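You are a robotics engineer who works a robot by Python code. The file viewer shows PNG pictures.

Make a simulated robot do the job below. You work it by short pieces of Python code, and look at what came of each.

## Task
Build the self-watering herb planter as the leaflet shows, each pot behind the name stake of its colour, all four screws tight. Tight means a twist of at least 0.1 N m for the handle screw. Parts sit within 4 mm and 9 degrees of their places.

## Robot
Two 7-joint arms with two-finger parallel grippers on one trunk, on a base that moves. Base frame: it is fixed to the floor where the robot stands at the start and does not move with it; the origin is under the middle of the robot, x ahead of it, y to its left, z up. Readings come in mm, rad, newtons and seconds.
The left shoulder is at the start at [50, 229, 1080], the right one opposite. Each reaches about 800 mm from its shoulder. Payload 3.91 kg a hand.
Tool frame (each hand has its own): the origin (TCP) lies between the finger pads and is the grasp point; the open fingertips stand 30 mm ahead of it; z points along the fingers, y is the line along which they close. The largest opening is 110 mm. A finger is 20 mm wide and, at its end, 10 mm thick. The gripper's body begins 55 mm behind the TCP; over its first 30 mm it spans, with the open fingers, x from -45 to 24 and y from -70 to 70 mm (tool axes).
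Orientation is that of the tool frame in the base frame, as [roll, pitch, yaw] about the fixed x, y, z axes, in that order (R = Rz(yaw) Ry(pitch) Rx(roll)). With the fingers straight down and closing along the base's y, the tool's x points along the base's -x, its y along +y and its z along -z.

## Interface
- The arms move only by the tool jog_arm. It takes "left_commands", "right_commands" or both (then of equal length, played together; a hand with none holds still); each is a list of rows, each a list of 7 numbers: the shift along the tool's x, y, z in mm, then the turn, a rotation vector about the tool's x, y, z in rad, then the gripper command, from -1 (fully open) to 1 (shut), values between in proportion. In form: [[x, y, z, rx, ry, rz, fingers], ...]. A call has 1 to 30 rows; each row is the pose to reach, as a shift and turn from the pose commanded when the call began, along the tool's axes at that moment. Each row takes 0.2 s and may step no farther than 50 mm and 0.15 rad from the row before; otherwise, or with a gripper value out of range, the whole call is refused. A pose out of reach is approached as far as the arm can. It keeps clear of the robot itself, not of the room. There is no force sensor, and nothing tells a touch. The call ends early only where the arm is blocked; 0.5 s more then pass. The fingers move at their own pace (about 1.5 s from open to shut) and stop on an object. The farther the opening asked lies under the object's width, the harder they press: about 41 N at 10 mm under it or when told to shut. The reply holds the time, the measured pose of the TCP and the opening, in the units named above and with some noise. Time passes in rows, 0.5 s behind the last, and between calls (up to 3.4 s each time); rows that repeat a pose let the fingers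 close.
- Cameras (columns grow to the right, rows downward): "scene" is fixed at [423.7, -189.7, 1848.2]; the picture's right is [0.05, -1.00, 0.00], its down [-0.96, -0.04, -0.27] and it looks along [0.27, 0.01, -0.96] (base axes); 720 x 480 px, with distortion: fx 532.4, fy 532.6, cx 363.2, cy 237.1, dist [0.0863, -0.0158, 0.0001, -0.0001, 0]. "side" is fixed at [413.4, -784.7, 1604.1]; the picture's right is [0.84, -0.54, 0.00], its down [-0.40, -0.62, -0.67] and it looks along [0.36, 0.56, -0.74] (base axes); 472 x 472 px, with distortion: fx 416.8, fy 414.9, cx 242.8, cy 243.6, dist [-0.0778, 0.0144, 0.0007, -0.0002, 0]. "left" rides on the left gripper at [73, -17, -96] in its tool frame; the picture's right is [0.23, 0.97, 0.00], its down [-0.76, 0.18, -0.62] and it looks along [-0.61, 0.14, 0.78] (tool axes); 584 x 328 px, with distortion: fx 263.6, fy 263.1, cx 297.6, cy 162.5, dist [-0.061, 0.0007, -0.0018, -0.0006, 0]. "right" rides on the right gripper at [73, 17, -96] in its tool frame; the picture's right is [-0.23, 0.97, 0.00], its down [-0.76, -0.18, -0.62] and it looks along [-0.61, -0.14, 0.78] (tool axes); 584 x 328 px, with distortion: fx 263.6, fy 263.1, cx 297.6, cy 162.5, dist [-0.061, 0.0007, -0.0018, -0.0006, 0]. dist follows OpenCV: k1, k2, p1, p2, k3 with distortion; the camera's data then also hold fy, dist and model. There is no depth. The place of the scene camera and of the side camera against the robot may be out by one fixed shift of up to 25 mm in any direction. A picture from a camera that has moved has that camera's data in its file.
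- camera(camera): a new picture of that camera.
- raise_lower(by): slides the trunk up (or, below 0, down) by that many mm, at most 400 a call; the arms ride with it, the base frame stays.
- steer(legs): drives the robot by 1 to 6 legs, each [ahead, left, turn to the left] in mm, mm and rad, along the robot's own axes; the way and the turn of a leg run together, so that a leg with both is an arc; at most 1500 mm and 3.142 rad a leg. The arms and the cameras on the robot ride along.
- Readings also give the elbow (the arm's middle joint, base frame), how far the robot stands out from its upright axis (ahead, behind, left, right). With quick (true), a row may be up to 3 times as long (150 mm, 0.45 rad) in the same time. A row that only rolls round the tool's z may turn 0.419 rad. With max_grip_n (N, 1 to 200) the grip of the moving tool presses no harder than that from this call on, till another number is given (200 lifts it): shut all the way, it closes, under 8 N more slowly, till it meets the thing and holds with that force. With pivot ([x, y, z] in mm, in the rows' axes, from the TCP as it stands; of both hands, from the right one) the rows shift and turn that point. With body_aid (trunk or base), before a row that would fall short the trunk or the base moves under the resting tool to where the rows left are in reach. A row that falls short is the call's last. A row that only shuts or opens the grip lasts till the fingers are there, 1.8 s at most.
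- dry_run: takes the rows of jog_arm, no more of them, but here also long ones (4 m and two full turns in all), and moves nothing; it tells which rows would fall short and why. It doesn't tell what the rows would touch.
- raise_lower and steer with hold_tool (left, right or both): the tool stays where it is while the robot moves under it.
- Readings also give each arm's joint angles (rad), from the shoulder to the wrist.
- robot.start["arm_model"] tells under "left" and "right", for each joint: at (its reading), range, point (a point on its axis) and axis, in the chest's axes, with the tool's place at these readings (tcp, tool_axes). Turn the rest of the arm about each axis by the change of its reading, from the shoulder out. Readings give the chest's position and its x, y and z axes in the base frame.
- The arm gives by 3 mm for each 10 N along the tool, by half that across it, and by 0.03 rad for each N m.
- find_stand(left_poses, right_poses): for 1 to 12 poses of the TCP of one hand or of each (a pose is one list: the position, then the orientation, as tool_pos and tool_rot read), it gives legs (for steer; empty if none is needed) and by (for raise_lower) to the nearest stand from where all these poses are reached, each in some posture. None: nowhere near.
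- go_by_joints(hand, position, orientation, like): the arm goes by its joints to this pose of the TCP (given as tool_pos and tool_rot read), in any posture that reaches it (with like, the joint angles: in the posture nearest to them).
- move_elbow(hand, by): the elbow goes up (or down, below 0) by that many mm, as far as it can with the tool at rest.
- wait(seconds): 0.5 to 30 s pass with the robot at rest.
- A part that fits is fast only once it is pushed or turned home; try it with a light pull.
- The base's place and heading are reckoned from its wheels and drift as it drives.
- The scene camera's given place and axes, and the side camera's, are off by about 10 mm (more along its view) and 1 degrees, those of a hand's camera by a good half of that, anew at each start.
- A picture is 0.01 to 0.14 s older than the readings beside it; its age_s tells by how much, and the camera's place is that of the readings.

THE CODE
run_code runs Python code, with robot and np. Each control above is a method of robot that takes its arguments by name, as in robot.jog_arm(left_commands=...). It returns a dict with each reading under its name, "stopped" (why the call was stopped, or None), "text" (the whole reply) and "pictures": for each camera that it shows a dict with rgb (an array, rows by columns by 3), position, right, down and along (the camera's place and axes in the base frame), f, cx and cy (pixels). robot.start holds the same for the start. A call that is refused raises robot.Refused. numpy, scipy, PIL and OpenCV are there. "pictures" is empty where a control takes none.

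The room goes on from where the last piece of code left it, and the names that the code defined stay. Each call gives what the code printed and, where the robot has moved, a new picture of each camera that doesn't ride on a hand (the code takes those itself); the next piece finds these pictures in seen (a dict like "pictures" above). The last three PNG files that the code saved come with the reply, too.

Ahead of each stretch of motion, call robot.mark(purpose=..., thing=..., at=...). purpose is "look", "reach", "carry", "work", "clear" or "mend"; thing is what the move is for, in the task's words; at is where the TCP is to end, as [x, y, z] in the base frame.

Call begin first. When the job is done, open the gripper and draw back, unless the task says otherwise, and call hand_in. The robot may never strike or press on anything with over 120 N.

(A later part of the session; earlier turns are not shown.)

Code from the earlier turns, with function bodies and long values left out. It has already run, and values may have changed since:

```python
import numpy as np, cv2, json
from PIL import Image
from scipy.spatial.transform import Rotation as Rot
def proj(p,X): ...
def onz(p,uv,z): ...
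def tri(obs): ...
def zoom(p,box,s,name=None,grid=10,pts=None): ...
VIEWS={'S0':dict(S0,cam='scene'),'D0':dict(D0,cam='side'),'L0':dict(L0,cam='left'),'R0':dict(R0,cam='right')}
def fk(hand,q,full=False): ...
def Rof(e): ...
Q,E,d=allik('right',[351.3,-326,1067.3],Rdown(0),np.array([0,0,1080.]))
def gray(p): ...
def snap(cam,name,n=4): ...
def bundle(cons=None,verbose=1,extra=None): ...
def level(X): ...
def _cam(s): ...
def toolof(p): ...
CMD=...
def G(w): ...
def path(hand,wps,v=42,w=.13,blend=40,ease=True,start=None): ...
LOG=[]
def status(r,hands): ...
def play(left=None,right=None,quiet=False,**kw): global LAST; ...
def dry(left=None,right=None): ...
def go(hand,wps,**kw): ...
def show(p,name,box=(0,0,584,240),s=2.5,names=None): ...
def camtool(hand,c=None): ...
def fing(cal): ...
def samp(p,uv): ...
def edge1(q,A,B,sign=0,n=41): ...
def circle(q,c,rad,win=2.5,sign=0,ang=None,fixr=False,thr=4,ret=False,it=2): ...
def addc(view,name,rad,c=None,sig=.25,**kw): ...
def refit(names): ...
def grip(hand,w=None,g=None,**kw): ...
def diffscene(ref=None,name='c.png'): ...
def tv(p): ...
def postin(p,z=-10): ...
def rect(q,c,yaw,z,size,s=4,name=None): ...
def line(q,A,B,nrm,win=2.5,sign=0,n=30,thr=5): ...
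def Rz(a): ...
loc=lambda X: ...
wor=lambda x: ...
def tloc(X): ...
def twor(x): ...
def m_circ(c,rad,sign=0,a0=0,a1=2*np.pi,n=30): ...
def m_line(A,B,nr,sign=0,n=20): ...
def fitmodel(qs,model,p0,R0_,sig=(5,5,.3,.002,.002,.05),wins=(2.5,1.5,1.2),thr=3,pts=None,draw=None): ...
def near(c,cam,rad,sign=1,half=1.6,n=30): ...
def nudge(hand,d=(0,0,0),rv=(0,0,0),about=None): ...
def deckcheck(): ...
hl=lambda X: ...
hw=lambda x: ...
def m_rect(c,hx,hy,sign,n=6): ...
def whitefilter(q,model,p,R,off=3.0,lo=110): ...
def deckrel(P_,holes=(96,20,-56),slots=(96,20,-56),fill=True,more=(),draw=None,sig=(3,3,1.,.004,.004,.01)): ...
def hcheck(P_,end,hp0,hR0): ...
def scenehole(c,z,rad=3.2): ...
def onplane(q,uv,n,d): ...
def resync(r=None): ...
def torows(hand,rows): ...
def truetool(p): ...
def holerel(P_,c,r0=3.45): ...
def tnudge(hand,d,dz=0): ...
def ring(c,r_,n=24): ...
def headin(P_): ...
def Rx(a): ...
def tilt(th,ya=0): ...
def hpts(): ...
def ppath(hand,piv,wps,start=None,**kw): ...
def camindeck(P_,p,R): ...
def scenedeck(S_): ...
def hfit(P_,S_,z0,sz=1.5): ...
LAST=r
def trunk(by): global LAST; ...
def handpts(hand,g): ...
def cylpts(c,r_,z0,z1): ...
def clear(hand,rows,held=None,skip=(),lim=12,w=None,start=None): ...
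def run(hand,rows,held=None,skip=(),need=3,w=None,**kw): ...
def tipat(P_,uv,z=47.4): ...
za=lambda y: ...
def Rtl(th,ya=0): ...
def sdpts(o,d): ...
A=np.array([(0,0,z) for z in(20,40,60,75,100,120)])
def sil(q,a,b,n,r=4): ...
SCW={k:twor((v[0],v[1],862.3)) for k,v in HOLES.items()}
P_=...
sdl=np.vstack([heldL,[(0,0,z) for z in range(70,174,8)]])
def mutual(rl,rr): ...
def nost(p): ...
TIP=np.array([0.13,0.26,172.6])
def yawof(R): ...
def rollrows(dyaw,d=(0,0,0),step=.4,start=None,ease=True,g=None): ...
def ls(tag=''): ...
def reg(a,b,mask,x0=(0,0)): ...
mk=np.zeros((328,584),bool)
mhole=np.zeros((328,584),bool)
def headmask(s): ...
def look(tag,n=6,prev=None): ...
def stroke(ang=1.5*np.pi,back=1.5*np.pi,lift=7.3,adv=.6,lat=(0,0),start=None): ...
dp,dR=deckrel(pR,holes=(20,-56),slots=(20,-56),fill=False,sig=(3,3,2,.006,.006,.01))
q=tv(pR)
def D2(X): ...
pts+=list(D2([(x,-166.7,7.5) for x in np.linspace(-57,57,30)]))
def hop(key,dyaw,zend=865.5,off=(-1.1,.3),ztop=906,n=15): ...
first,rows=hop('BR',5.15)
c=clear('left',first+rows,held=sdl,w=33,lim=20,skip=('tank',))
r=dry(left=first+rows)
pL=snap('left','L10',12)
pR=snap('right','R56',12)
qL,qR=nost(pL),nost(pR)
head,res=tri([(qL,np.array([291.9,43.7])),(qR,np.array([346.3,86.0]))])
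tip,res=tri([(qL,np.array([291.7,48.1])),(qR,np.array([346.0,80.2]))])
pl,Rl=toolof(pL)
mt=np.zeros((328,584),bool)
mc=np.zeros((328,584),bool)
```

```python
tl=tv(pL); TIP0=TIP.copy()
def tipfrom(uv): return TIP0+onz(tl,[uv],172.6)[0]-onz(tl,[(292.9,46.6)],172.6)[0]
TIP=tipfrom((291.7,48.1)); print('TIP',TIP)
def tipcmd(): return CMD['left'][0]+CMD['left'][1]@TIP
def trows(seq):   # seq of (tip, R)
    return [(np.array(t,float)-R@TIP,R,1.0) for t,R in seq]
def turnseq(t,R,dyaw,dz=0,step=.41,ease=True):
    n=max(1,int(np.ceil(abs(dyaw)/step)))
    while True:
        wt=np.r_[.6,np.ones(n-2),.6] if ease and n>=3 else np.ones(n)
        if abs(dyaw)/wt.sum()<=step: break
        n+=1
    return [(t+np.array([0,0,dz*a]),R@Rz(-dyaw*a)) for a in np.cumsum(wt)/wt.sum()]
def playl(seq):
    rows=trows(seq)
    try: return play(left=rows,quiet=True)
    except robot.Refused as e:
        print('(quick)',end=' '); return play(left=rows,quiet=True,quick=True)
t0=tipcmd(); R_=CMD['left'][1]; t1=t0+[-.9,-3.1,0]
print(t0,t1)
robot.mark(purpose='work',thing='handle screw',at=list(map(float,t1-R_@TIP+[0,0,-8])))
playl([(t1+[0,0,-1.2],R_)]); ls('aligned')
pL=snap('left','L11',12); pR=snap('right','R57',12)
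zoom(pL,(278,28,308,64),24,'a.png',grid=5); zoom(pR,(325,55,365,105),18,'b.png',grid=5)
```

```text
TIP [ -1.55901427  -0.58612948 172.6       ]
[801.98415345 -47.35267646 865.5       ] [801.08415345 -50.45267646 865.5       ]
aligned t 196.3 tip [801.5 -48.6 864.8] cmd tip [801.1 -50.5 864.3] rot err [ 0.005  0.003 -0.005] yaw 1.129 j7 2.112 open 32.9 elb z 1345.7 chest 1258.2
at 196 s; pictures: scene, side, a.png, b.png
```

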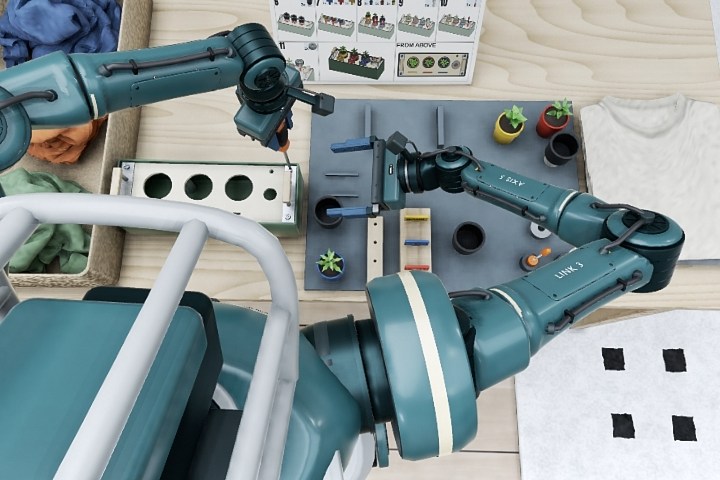

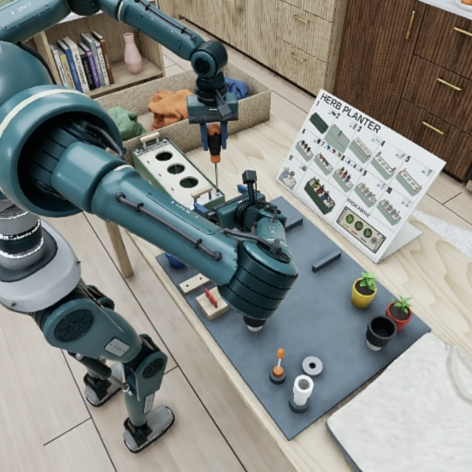

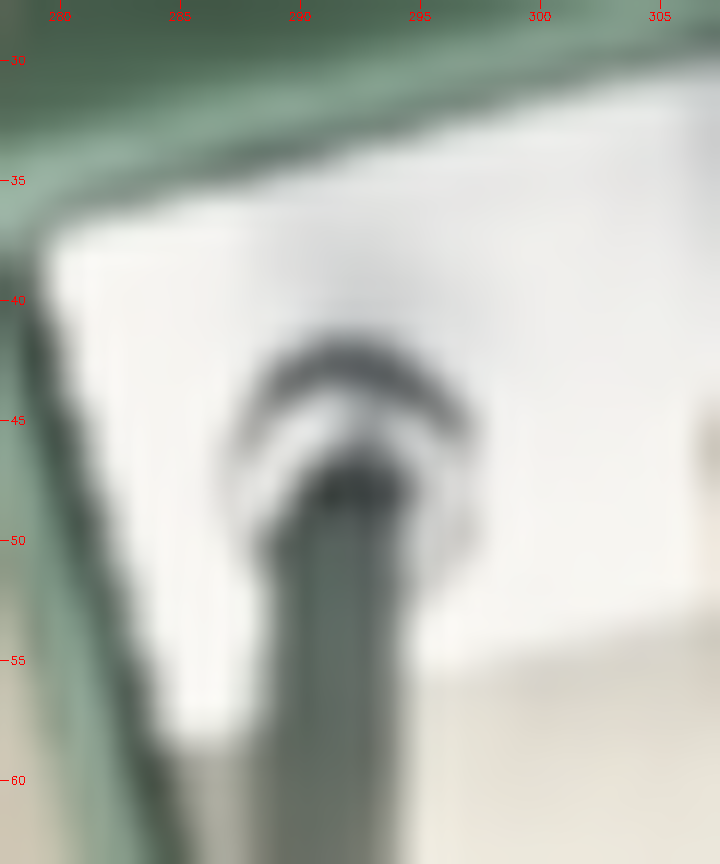

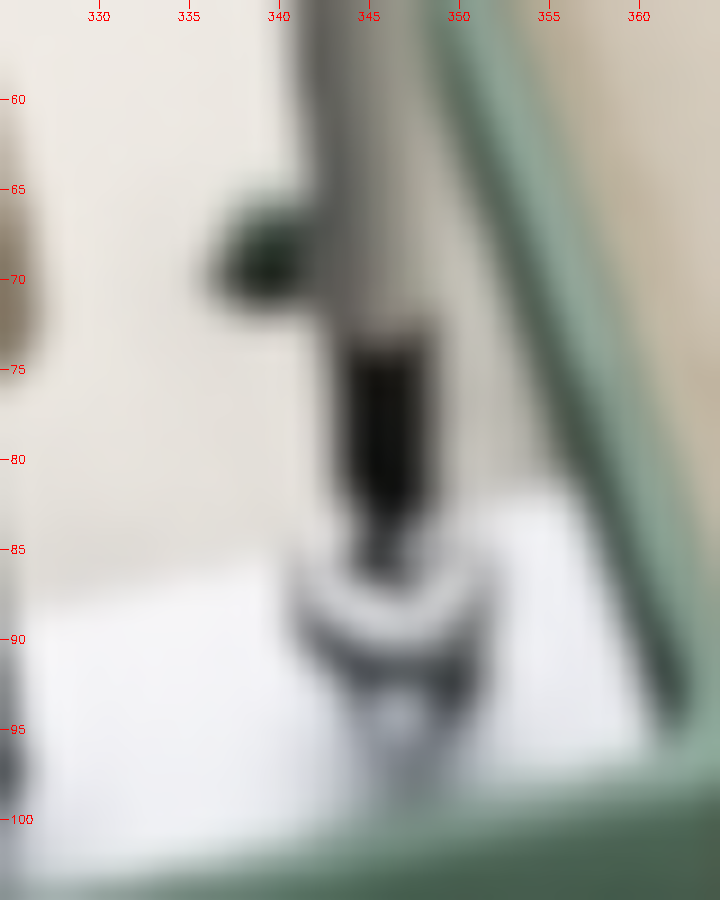

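```python
refB=VIEWS['R56']
mhB=np.zeros((328,584),bool); mhB[87:93,340:353]=1
SB=[]
def look2(tag,L,right=True,n=6):
    pL=snap('left','dl',n); r=LAST
    p=np.array(r['left_tool_pos']); R=Rof(r['left_tool_rot']); c=CMD['left']
    hole=reg(VIEWS['L10'],pL,mhole); col=reg(VIEWS['L10'],pL,mc)
    o=dict(tag=tag,L=pL,z=(p+R@TIP)[2],cz=(c[0]+c[1]@TIP)[2],tw=Rot.from_matrix(R@c[1].T).as_rotvec()[2],hole=hole,col=col); s=''
    if right:
        pR=snap('right','dr',n); s0=reg(refB,pR,mk); g=L[-1]['hs'] if L else np.array([0,.3]); hs=reg(refB,pR,mhB,s0+g)-s0; o.update(R=pR,hs=hs); s='| head px %s down %.2f'%(np.round(hs,2),hs[1]/.8)
    L.append(o)
    print(tag,'t',r['clock'],'tip',np.round(p+R@TIP,1),'cmd z %.1f'%o['cz'],'twist %.3f'%o['tw'],'j7',r['left_joint angles'][6],'open',r['left_opening'],s,'hole',np.round(hole,2),'collar',np.round(col,2))
    return o
def seat(dz,ang,adv,lat=(0,0),t=None,R=None,slow=0):
    t=tipcmd() if t is None else t; R=CMD['left'][1] if R is None else R
    d=np.array([lat[0],lat[1],0.]); a=t+d+[0,0,-dz*.55]; b=t+d+[0,0,-dz]; seq=[(a,R),(b,R)]
    if slow: seq+=turnseq(b,R,-slow,0,step=.3,ease=False)
    return seq+turnseq(seq[-1][0],seq[-1][1],-(ang-slow),-adv)
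def rewind(back=1.5*np.pi+.04,lift=7.3):
    t=tipcmd()+[0,0,lift]; R=CMD['left'][1]
    return [(t,R)]+turnseq(t,R,back,step=.415,ease=False)
def cycle(ang=1.5*np.pi+.04,adv=.8,lift=7.3,back=1.5*np.pi+.04):
    s=rewind(back,lift); return s+seat(lift,ang,adv,t=s[-1][0],R=s[-1][1])
playl(seat(7.8,4.8,.8,lat=(0,.6),slow=1.5)); look2('b1',SB)
playl(cycle()); look2('b2',SB)
Image.fromarray(np.hstack([zoom(o['R'],(333,68,360,102),14,grid=5) for o in SB[-4:]])).save('b.png')
Image.fromarray(np.hstack([zoom(o['L'],(280,30,306,60),14,grid=5) for o in SB[-4:]])).save('a.png')
```

```text
b1 t 199.8 tip [800.9 -45.6 858.8] cmd z 855.7 twist 0.004 j7 -2.599 open 32.9 | head px [0.01 0.56] down 0.71 hole [ 0.01 -0.04] collar [0.16 0.11]
b2 t 205.8 tip [799.6 -47.4 857.5] cmd z 854.9 twist 0.001 j7 -2.606 open 32.9 | head px [0.27 0.71] down 0.89 hole [-0.   -0.01] collar [0.23 0.05]
at 206 s; pictures: scene, side, b.png, a.png
```

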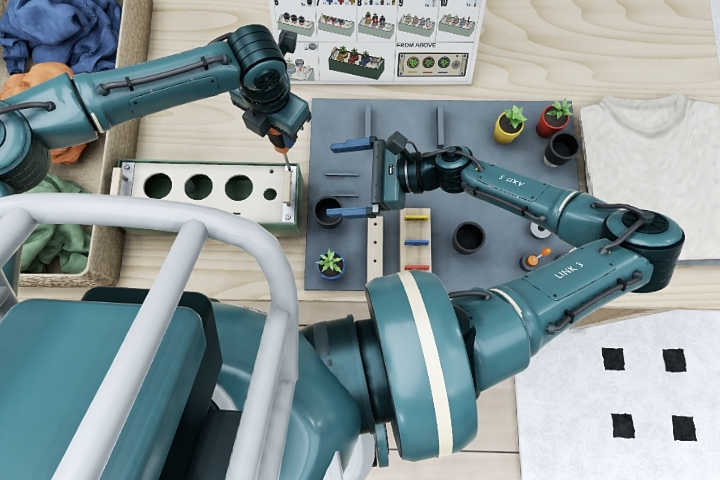

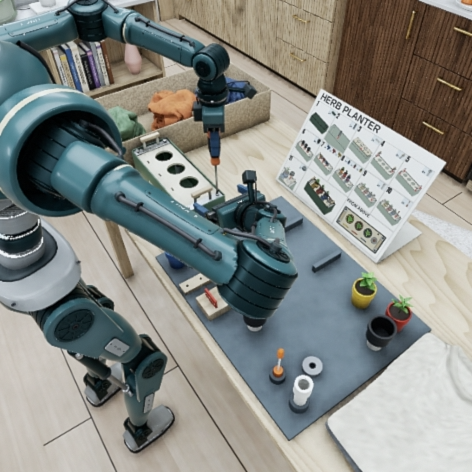

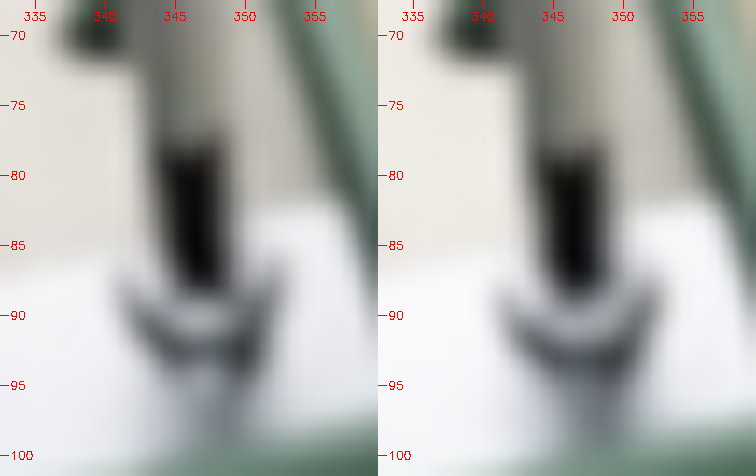

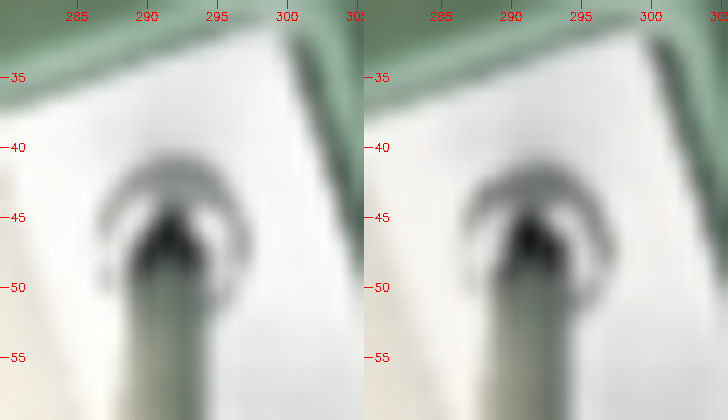

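```python
for n in('b3','b4'):
    playl(cycle()); o=look2(n,SB)
    if o['tw']>.015: break
Image.fromarray(np.hstack([zoom(o['R'],(333,68,360,102),11,grid=5) for o in SB[-4:]])).save('b.png')
Image.fromarray(np.hstack([zoom(o['L'],(280,30,306,60),11,grid=5) for o in SB[-4:]])).save('a.png')
```

```text
b3 t 211.8 tip [800.4 -46.1 856.2] cmd z 854.1 twist 0.004 j7 -2.595 open 32.9 | head px [0.1  1.67] down 2.08 hole [ 0.11 -0.08] collar [-0.    0.22]
b4 t 217.9 tip [801.7 -46.6 857.2] cmd z 853.3 twist -0.001 j7 -2.601 open 32.9 | head px [0.04 1.76] down 2.20 hole [ 0.02 -0.24] collar [0.45 0.27]
at 218 s; pictures: scene, side, b.png, a.png
```

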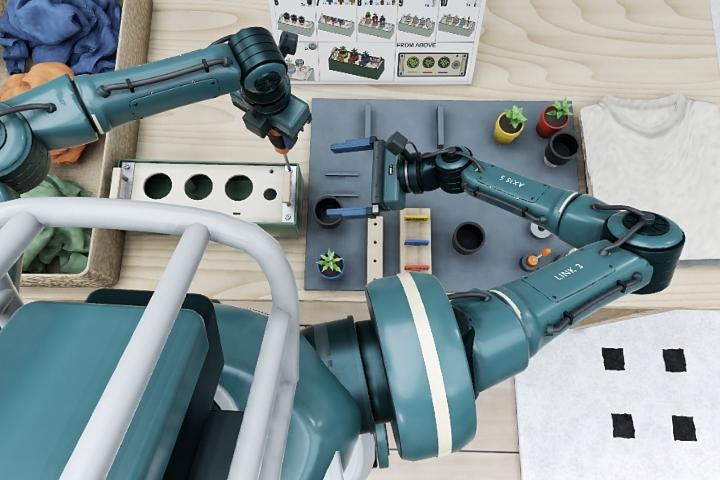

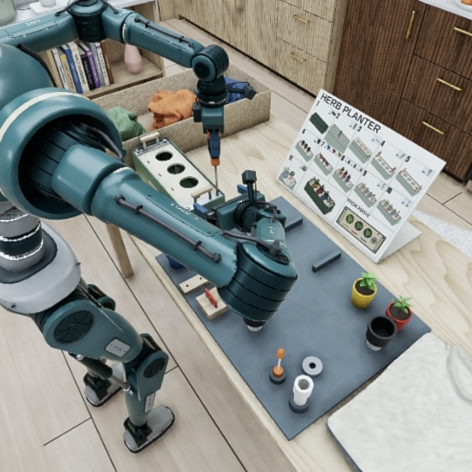

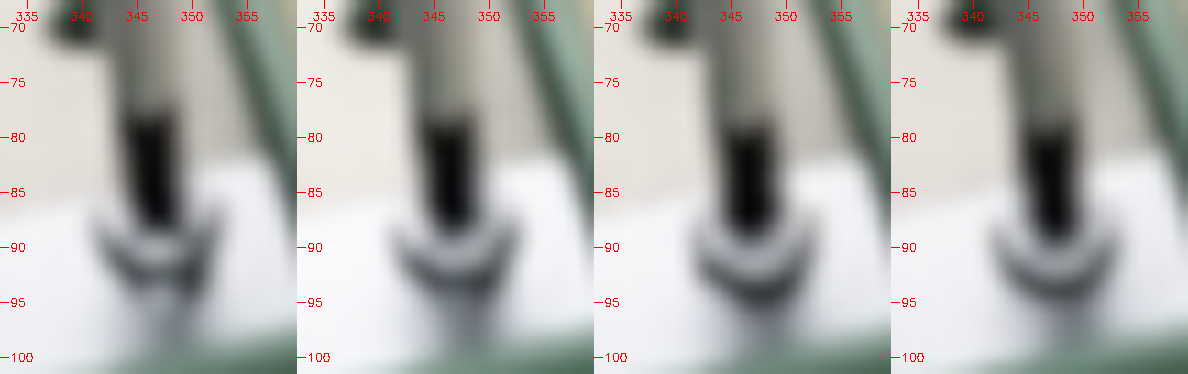

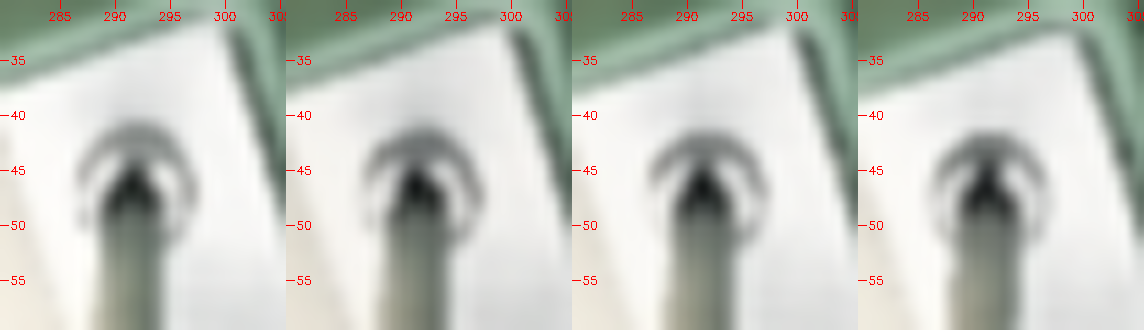

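```python
playl(cycle(adv=.2)); o=look2('b5',SB)
if o['tw']<.015:
    playl(cycle(ang=1.6,adv=.15)); o=look2('b6 1.6',SB); done=1.6
    while o['tw']<.015 and done<4.7:
        playl(turnseq(tipcmd(),CMD['left'][1],-.79,-.1,ease=False)); done+=.79; o=look2('b6 %.2f'%done,SB)
Image.fromarray(np.hstack([zoom(o['R'],(333,68,360,102),9,grid=5) for o in SB[-5:]])).save('b.png')
Image.fromarray(np.hstack([zoom(o['L'],(280,30,306,60),9,grid=5) for o in SB[-5:]])).save('a.png')
```

```text
b5 t 223.8 tip [801.2 -47.6 855.3] cmd z 853.1 twist 0.001 j7 -2.599 open 32.9 | head px [-0.01  1.92] down 2.39 hole [ 0.02 -0.17] collar [0.08 0.19]
b6 1.6 t 228.3 tip [800.1 -47.4 855.4] cmd z 853.0 twist -0.000 j7 0.529 open 32.9 | head px [-0.56  3.14] down 3.93 hole [ 0.   -0.02] collar [-0.72  0.08]
b6 2.39 t 229.2 tip [800.4 -47.  855.4] cmd z 852.9 twist 0.006 j7 -0.251 open 32.9 | head px [0.29 3.15] down 3.93 hole [ 0.21 -0.13] collar [-0.03  0.51]
b6 3.18 t 230.0 tip [799.3 -47.4 855. ] cmd z 852.8 twist 0.007 j7 -1.026 open 32.9 | head px [0.31 3.26] down 4.07 hole [ 0.1  -0.06] collar [1.   0.61]
b6 3.97 t 230.8 tip [800.1 -47.  855.2] cmd z 852.7 twist 0.019 j7 -1.808 open 32.9 | head px [0.3  3.27] down 4.09 hole [ 0.03 -0.15] collar [-0.84  0.29]
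at 231 s; pictures: scene, side, b.png, a.png
```

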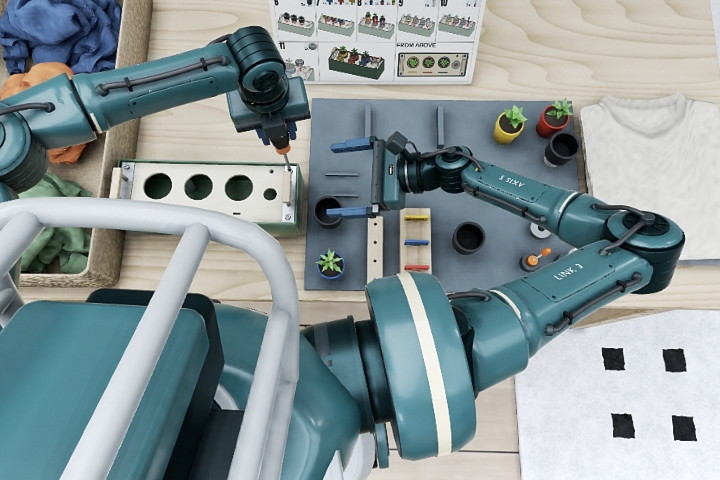

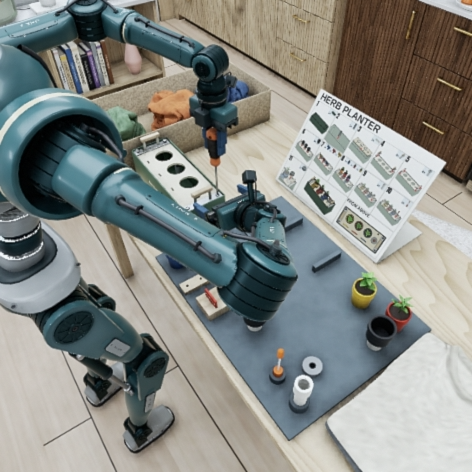

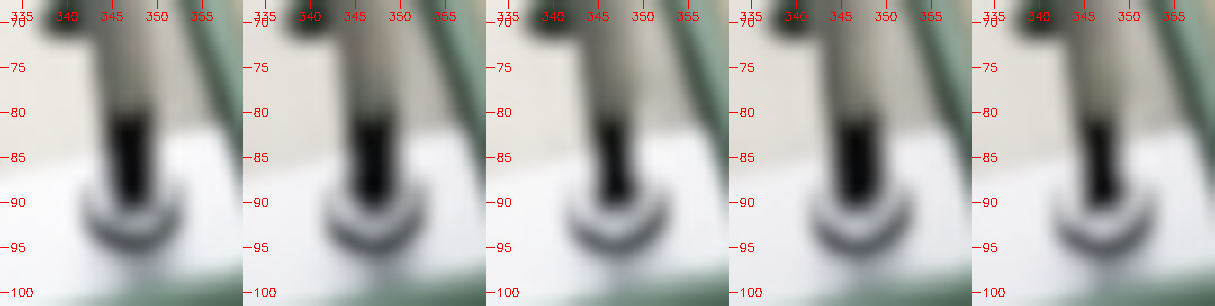

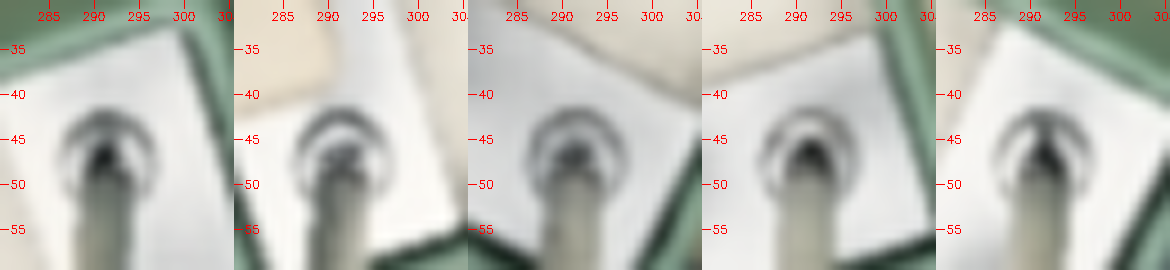

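```python
def avgread(n=20,hand='left'):
    P_=[];V=[];Q=[]
    for i in range(n):
        r=robot.camera(camera=hand); P_.append(r[hand+'_tool_pos']); V.append(Rot.from_matrix(Rof(r[hand+'_tool_rot'])@CMD[hand][1].T).as_rotvec()); Q.append(r[hand+'_joint angles'])
    return np.array(P_),np.array(V),np.array(Q),r
P_,V,Q,r=avgread(); print(P_.mean(0)-CMD['left'][0],P_.std(0),V.mean(0),V.std(0),Q.mean(0),Q.std(0),r['clock'])
pf,Rf=fk('left',Q.mean(0)); A=np.array(r['chest axes']).T; print(Rot.from_matrix(A@Rf@CMD['left'][1].T).as_rotvec())
# twist from the joint readings of the logged calls
for c,r in LOG[-22:]:
    if 'left' in c:
        pf,Rf=fk('left',r['left_joint angles']); A=np.array(r['chest axes']).T
        print(r['clock'],round(Rot.from_matrix(A@Rf@c['left'][1].T).as_rotvec()[2],4),round(Rot.from_matrix(Rof(r['left_tool_rot'])@c['left'][1].T).as_rotvec()[2],4),r['left_joint angles'][6])
```

```text
Traceback (most recent call last):
  File "code123", line 6, in <module>
    P_,V,Q,r=avgread(); print(P_.mean(0)-CMD['left'][0],P_.std(0),V.mean(0),V.std(0),Q.mean(0),Q.std(0),r['clock'])
             ~~~~~~~^^
  File "code123", line 4, in avgread
    r=robot.camera(camera=hand); P_.append(r[hand+'_tool_pos']); V.append(Rot.from_matrix(Rof(r[hand+'_tool_rot'])@CMD[hand][1].T).as_rotvec()); Q.append(r[hand+'_joint angles'])
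                                           ~^^^^^^^^^^^^^^^^^^
KeyError: 'left_tool_pos'
at 231 s; pictures: none, as the robot has not moved
```

```python
r=robot.camera(camera='left'); print([k for k in r]); 
V=[]
for i in range(8):
    p=robot.camera(camera='left')['pictures']['left']; p['cam']='left'; V.append(Rot.from_matrix(toolof(p)[1]@CMD['left'][1].T).as_rotvec())
print(np.round(V,4))
for c,r in LOG[-24:]:
    if 'left' in c:
        pf,Rf=fk('left',r['left_joint angles']); A=np.array(r['chest axes']).T
        print(r['clock'],round(Rot.from_matrix(A@Rf@c['left'][1].T).as_rotvec()[2],4),round(Rot.from_matrix(Rof(r['left_tool_rot'])@c['left'][1].T).as_rotvec()[2],4),r['left_joint angles'][6],np.round((A@pf+r['chest position']+A@Rf@TIP),1),np.round(r['left_tool_pos']+Rof(r['left_tool_rot'])@TIP,1))
```

```text
['stopped', 'text', 'taken', 'pictures']
[[0.0083 0.0067 0.0201]
 [0.0083 0.0067 0.0201]
 [0.0083 0.0067 0.0201]
 [0.0083 0.0067 0.0201]
 [0.0083 0.0067 0.0201]
 [0.0083 0.0067 0.0201]
 [0.0083 0.0067 0.0201]
 [0.0083 0.0067 0.0201]]
151.5 0.0 0.0012 0.688 [710.3 -54.5 893.5] [710.5 -54.2 893.5]
155.0 0.0026 0.0024 2.693 [710.4 -48.7 863.2] [710.2 -51.  863.9]
155.8 0.0024 0.0014 2.693 [710.1 -47.8 860.3] [710.4 -48.3 860.6]
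158.1 -0.0064 -0.0038 0.834 [708.8 -51.2 858.3] [709.2 -54.6 859. ]
158.7 -0.0025 -0.0028 0.836 [709.4 -51.1 858.6] [709.1 -54.1 859. ]
161.3 -0.0015 -0.0028 -2.628 [707.8 -48.1 857.9] [708.  -48.3 859.2]
164.6 -0.001 -0.001 2.053 [709.5 -49.9 861.4] [712.9 -50.5 863.2]
168.0 0.0041 0.0042 -2.628 [707.2 -47.2 855.9] [707.9 -47.7 857.5]
174.2 -0.0028 -0.0048 -2.635 [707.6 -47.7 856.8] [707.9 -47.7 856.8]
180.1 0.0059 0.0062 -2.627 [709.3 -48.  856.5] [708.4 -48.5 856.4]
186.1 0.0002 0.0012 -2.628 [707.1 -48.6 856. ] [709.7 -48.5 856.1]
192.1 0.0504 0.0522 -2.587 [710.4 -47.9 854.4] [708.6 -48.8 854.8]
195.6 -0.0001 -0.0006 2.11 [800.7 -44.3 865.8] [801.6 -45.7 864.2]
196.3 -0.0013 -0.0046 2.112 [801.5 -47.9 865.1] [801.5 -48.6 864.8]
199.8 0.0029 0.0042 -2.599 [800.7 -47.6 858.9] [800.9 -45.6 858.8]
205.8 0.0015 0.0012 -2.606 [799.9 -46.8 856.3] [799.6 -47.4 857.5]
211.8 0.0036 0.0042 -2.595 [801.7 -45.9 858.3] [800.4 -46.1 856.2]
217.9 -0.0004 -0.0008 -2.601 [801.3 -47.6 856. ] [801.7 -46.6 857.2]
223.8 0.0031 0.0011 -2.599 [802.  -46.7 855.1] [801.2 -47.6 855.3]
228.3 0.0035 -0.0002 0.529 [801.1 -47.7 854.7] [800.1 -47.4 855.4]
229.2 0.0063 0.0058 -0.251 [800.7 -48.2 854.3] [800.4 -47.  855.4]
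230.0 0.0092 0.0068 -1.026 [799.3 -48.8 856. ] [799.3 -47.4 855. ]
230.8 0.0186 0.0188 -1.808 [800.  -46.5 856. ] [800.1 -47.  855.2]
at 231 s; pictures: none, as the robot has not moved
```

```python
playl(turnseq(tipcmd(),CMD['left'][1],-.3,0,ease=False)); o=look2('b6 4.27',SB)
pR=snap('right','R58',12)
zoom(pR,(235,75,365,130),9,'b.png'); zoom(o['L'],(280,30,306,60),14,'a.png',grid=5)
```

```text
b6 4.27 t 231.4 tip [801.1 -47.4 855. ] cmd z 852.7 twist 0.027 j7 -2.1 open 32.9 | head px [0.3  3.28] down 4.10 hole [ 0.03 -0.07] collar [-0.19  0.41]
at 231 s; pictures: scene, side, b.png, a.png
```

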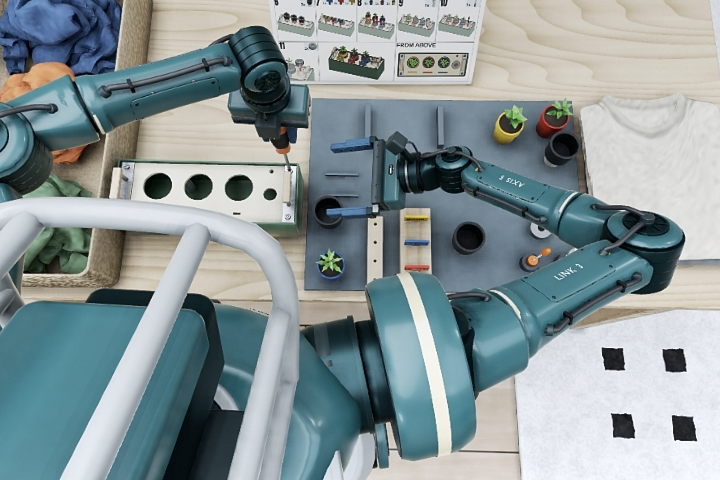

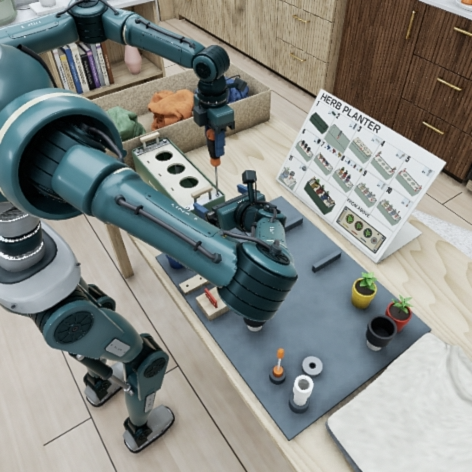

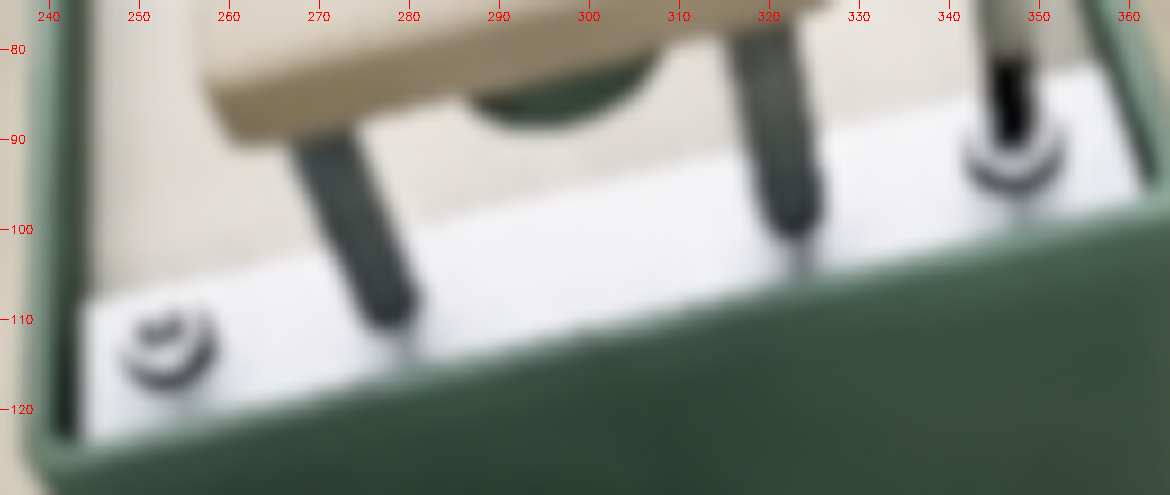

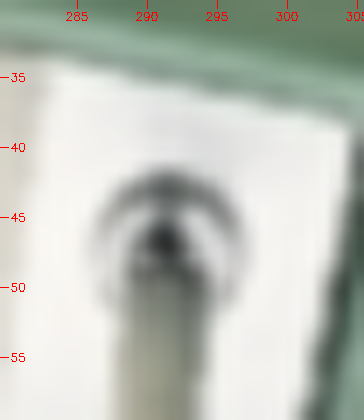

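```python
first,rows=hop('BL',4.75,zend=864.5,off=(-.4,-.6),ztop=896,n=15)
c=clear('left',first+rows,held=sdl,w=33,lim=30,skip=('tank',)); print(mutual(first+rows,[tuple(CMD['right'])]))
r=dry(left=first+rows); assert 'every row' in r['text'] and c>8
robot.mark(purpose='carry',thing='screwdriver',at=list(map(float,rows[-1][0])))
play(left=first+rows,quick=True,quiet=True); ls('over BL')
pL=snap('left','L12',12)
zoom(pL,(278,28,308,64),24,'a.png',grid=5); zoom(pL,(200,0,400,130),5,'b.png')
```

```text
rows 16 roll per row 0.312
  clearance left {'barL': (11.4, 15), 'barR': (13.9, 0), 'basket': (28.6, 16)} rows 18
[66, 68, 75, 84, 108, 134, 160, 185, 209, 231, 256, 281, 302, 322, 333, 336, 335, 331]
DRY every row is in reach
over BL t 235.4 tip [792.2 257.3 864. ] cmd tip [792.4 256.5 864.5] rot err [ 0.002  0.003 -0.001] yaw 1.562 j7 2.121 open 32.9 elb z 1327.7 chest 1254.2
at 235 s; pictures: scene, side, a.png, b.png
```

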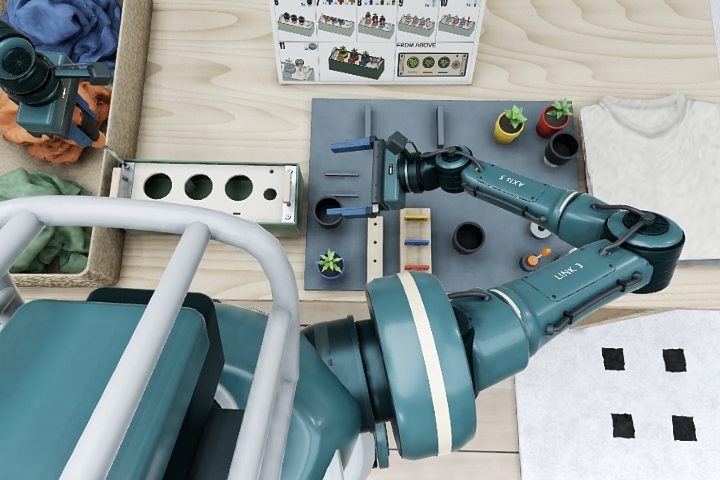

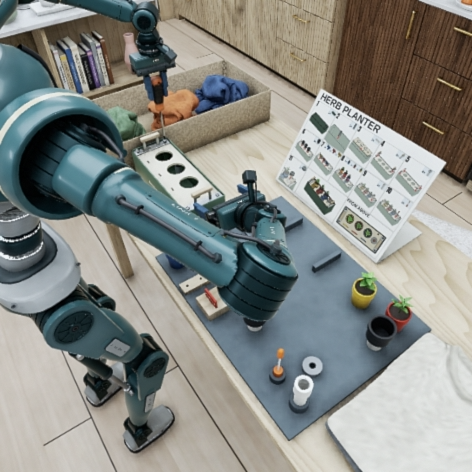

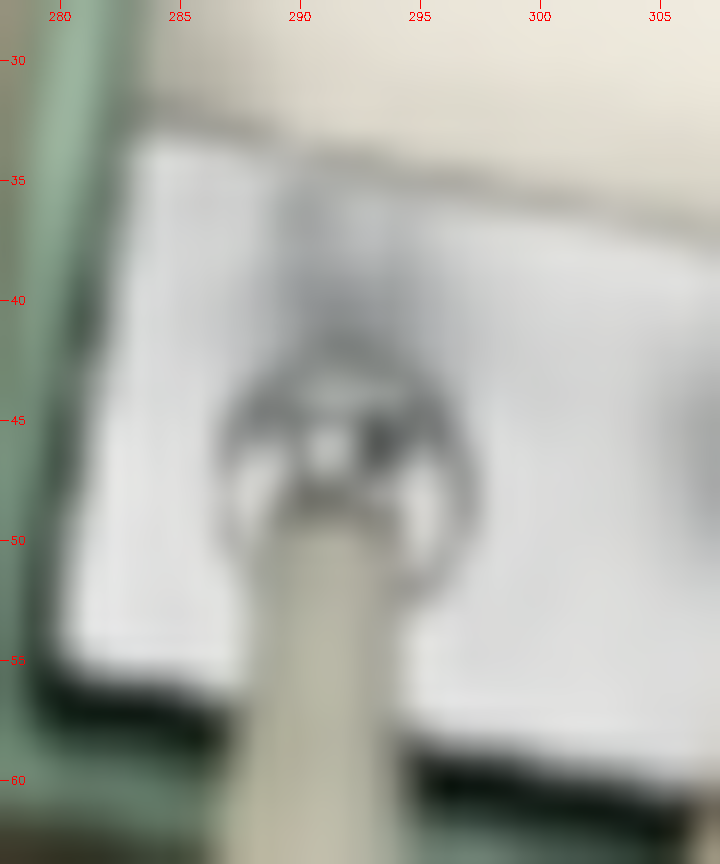

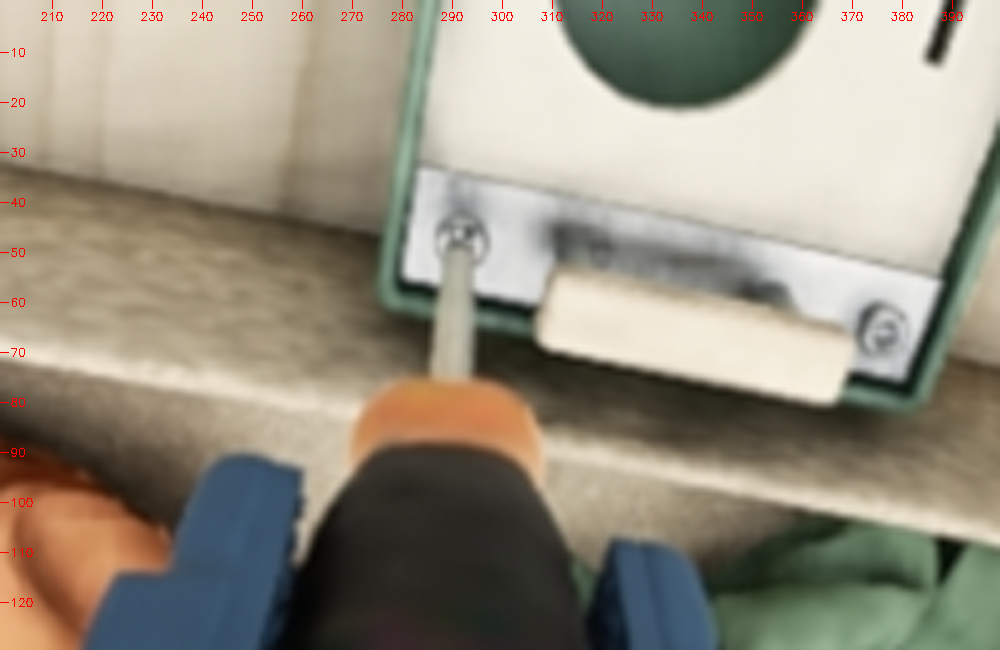

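```python
def latcorr(uv_head,gap,uv_seat=(291.35,47.6)):
    a=onz(tl,[uv_head],172.6+gap)[0]-onz(tl,[uv_seat],172.6)[0]; w=CMD['left'][1]@np.array([a[0],a[1],0]); return w[:2]
lat=latcorr((292.0,48.0),4.5); print(lat)
SC=[]
t=tipcmd()+[lat[0],lat[1],-1]; R_=CMD['left'][1]
robot.mark(purpose='work',thing='handle screw',at=list(map(float,t-R_@TIP+[0,0,-10])))
playl([(t,R_)]+seat(7.0,4.8,.6,t=t,R=R_,slow=1.5)); look2('c1',SC,False)
zoom(SC[-1]['L'],(278,28,308,64),20,'a.png',grid=5)
```

```text
[-0.87450639  1.4306692 ]
c1 t 239.1 tip [792.5 258.7 857.9] cmd z 855.9 twist 0.001 j7 -2.648 open 32.9  hole [0.05 0.02] collar [0.28 0.96]
at 239 s; pictures: scene, side, a.png
```

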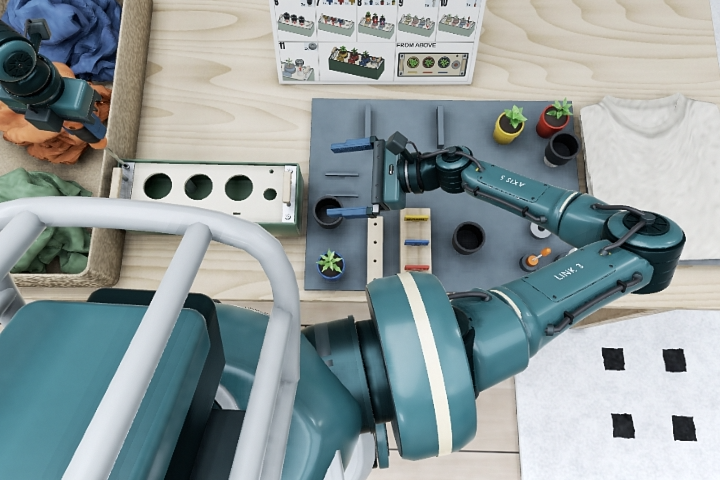

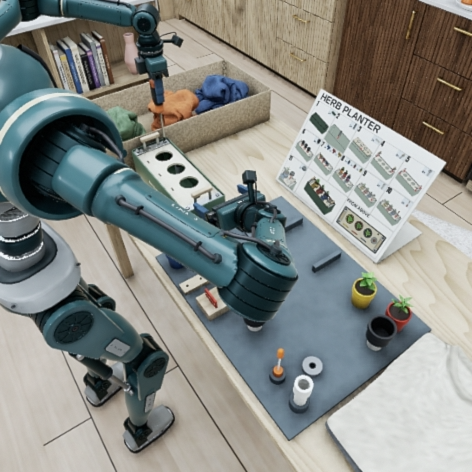

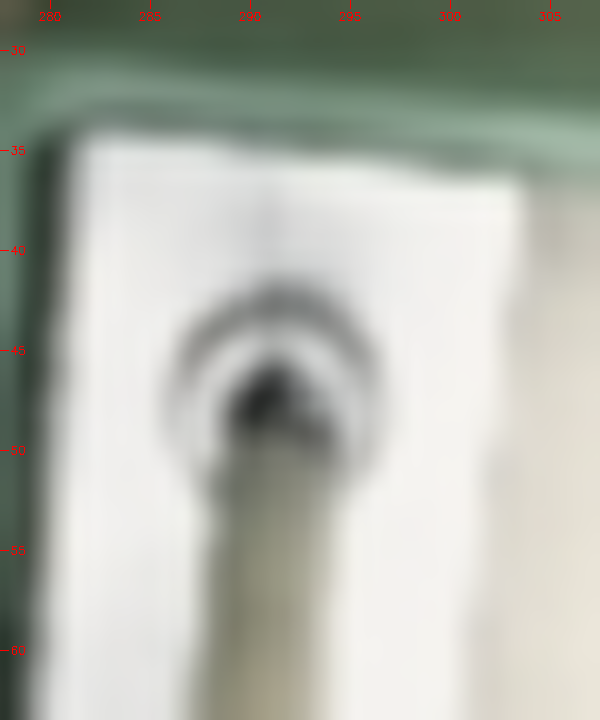

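```python
def finish(L,name):
    for i in range(2,6):
        playl(cycle(adv=.6)); o=look2(name+str(i),L,False)
        if o['tw']>.012 or o['z']-o['cz']>5: print('early stop'); return o
    playl(cycle(ang=3.1,adv=.35)); done=3.1; o=look2(name+'6 3.1',L,False)
    while o['tw']<.021 and LAST['left_joint angles'][6]>-2.6:
        a=.8 if o['tw']<.009 else .45
        a=min(a,LAST['left_joint angles'][6]+2.85)
        playl(turnseq(tipcmd(),CMD['left'][1],-a,-.05,ease=False)); done+=a; o=look2(name+'6 %.2f'%done,L,False)
    return o
o=finish(SC,'c')
Image.fromarray(np.hstack([zoom(o['L'],(280,32,304,60),8,grid=5) for o in SC[-7:]])).save('a.png')
```

```text
c2 t 245.2 tip [791.9 258.6 858.1] cmd z 855.3 twist -0.003 j7 -2.648 open 32.9  hole [ 0. -0.] collar [0.09 0.26]
c3 t 251.2 tip [792.3 259.2 856.9] cmd z 854.7 twist 0.004 j7 -2.649 open 32.9  hole [-0.    0.07] collar [0.65 0.88]
c4 t 257.2 tip [792.6 259.2 856.7] cmd z 854.1 twist -0.000 j7 -2.649 open 32.9  hole [0.03 0.01] collar [0.45 0.36]
c5 t 263.2 tip [791.1 259.2 856. ] cmd z 853.5 twist -0.005 j7 -2.651 open 32.9  hole [0.03 0.01] collar [0.78 0.64]
c6 3.1 t 268.4 tip [791.3 258.7 855. ] cmd z 853.2 twist 0.007 j7 -1.0 open 32.9  hole [ 0.25 -0.05] collar [0.   0.13]
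c6 3.90 t 269.3 tip [791.5 258.7 855.1] cmd z 853.1 twist 0.017 j7 -1.787 open 32.9  hole [ 0.08 -0.01] collar [0. 0.]
c6 4.35 t 270.1 tip [792.2 259.6 855.1] cmd z 853.1 twist 0.025 j7 -2.229 open 32.9  hole [-0.   -0.02] collar [-0.51  0.05]
at 270 s; pictures: scene, side, a.png
```

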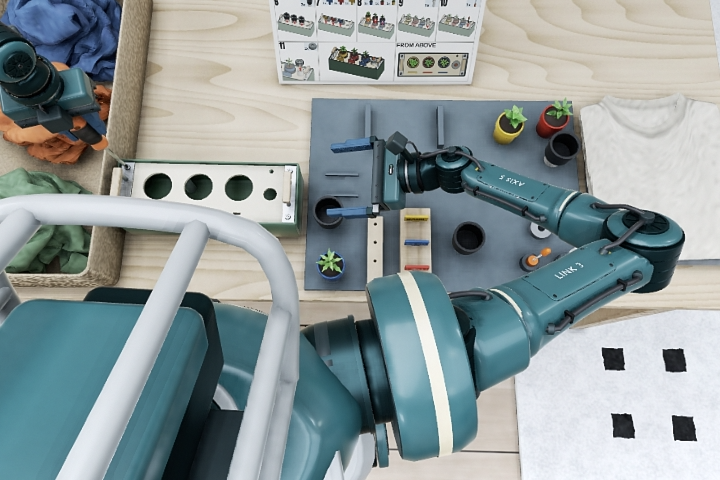

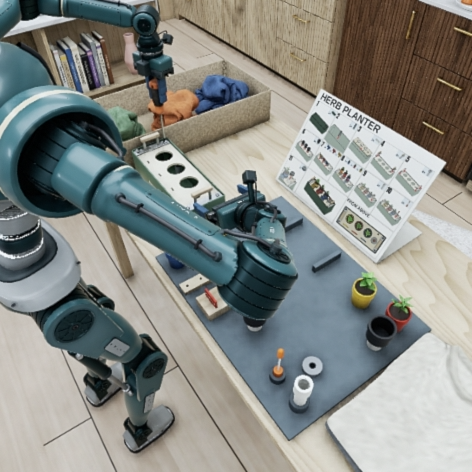

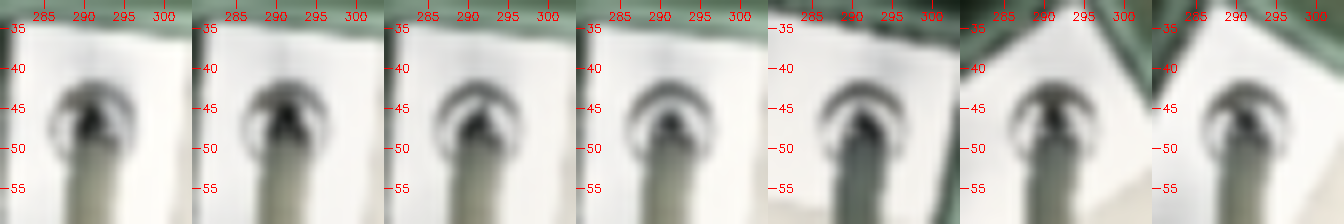

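```python
first,rows=hop('FL',4.25,zend=864.5,off=(-1.2,.6),ztop=907,n=14)
c=clear('left',first+rows,held=sdl,w=33,lim=30,skip=('tank',))
r=dry(left=first+rows); assert 'every row' in r['text'] and c>8
robot.mark(purpose='carry',thing='screwdriver',at=list(map(float,rows[-1][0])))
play(left=first+rows,quick=True,quiet=True); ls('over FL')
pL=snap('left','L13',12)
zoom(pL,(278,28,308,64),24,'a.png',grid=5); zoom(pL,(170,0,370,130),5,'b.png')
```

```text
rows 14 roll per row 0.3215384615384615
  clearance left {'barL': (12.8, 5), 'basket': (24.2, 3)} rows 16
DRY every row is in reach
over FL t 273.5 tip [699.8 256.2 864.6] cmd tip [699.7 255.  864.5] rot err [-0.001 -0.001  0.002] yaw 1.414 j7 2.18 open 32.9 elb z 1330.5 chest 1255.8
at 274 s; pictures: scene, side, a.png, b.png
```

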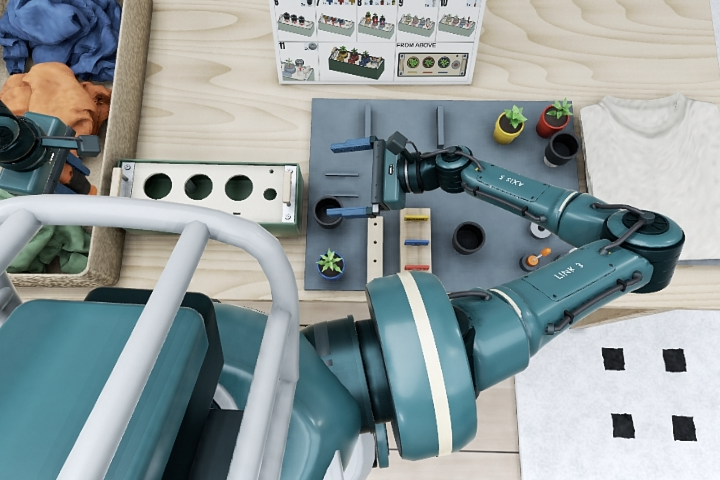

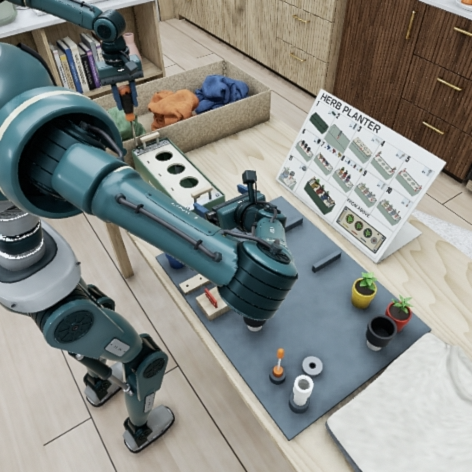

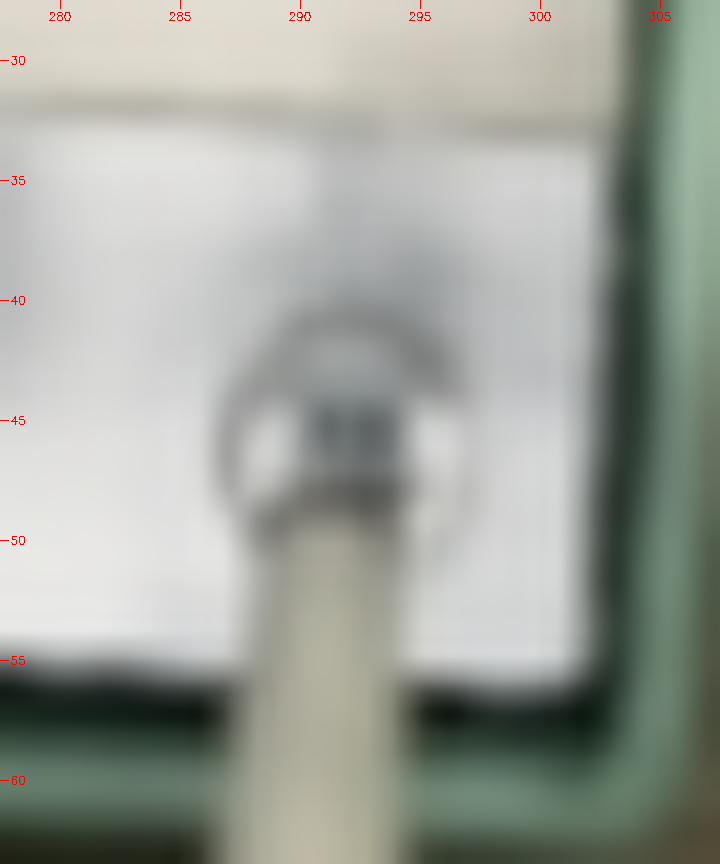

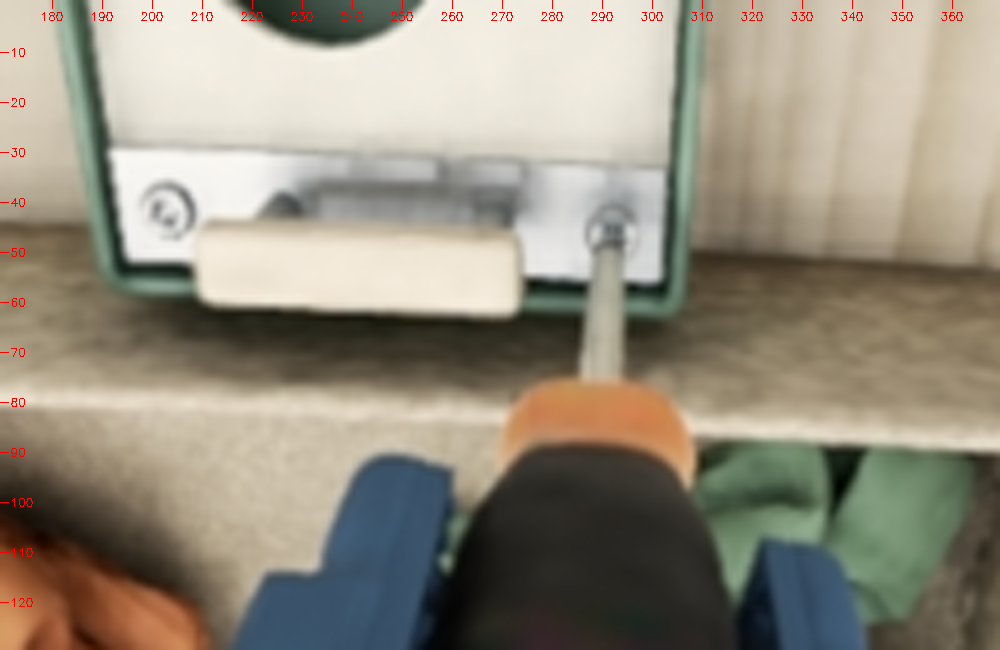

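```python
lat=latcorr((291.95,46.3),4.5,uv_seat=(291.1,47.8)); print(lat)
SD=[]
t=tipcmd()+[lat[0],lat[1],-1]; R_=CMD['left'][1]
robot.mark(purpose='work',thing='handle screw',at=list(map(float,t-R_@TIP+[0,0,-10])))
playl([(t,R_)]+seat(7.0,4.8,.6,t=t,R=R_,slow=1.5)); o=look2('d1',SD,False)
if o['z']<859.6: o=finish(SD,'d')
Image.fromarray(np.hstack([zoom(o['L'],(280,32,304,60),8,grid=5) for o in SD[-8:]])).save('a.png')
```

```text
[-0.73505729 -0.32682764]
d1 t 277.3 tip [698.7 256.2 857.7] cmd z 855.9 twist 0.004 j7 -2.611 open 32.9  hole [0.02 0.01] collar [-1.25  0.3 ]
d2 t 283.3 tip [700.1 255.6 858. ] cmd z 855.3 twist -0.006 j7 -2.609 open 32.9  hole [-0.01  0.22] collar [-0.98  0.14]
d3 t 289.2 tip [700.2 255.8 858. ] cmd z 854.7 twist -0.006 j7 -2.616 open 32.9  hole [0.13 0.17] collar [-0.61  0.21]
d4 t 295.2 tip [700.1 255.9 855.5] cmd z 854.1 twist 0.004 j7 -2.601 open 32.9  hole [0.04 0.06] collar [0.   0.51]
d5 t 301.1 tip [699.4 255.9 856.3] cmd z 853.5 twist -0.004 j7 -2.609 open 32.9  hole [0.13 0.17] collar [-0.33  0.11]
d6 3.1 t 306.3 tip [700.  256.2 854.8] cmd z 853.2 twist 0.028 j7 -0.937 open 32.9  hole [0.4  0.01] collar [-0.04  0.48]
at 306 s; pictures: scene, side, a.png
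```

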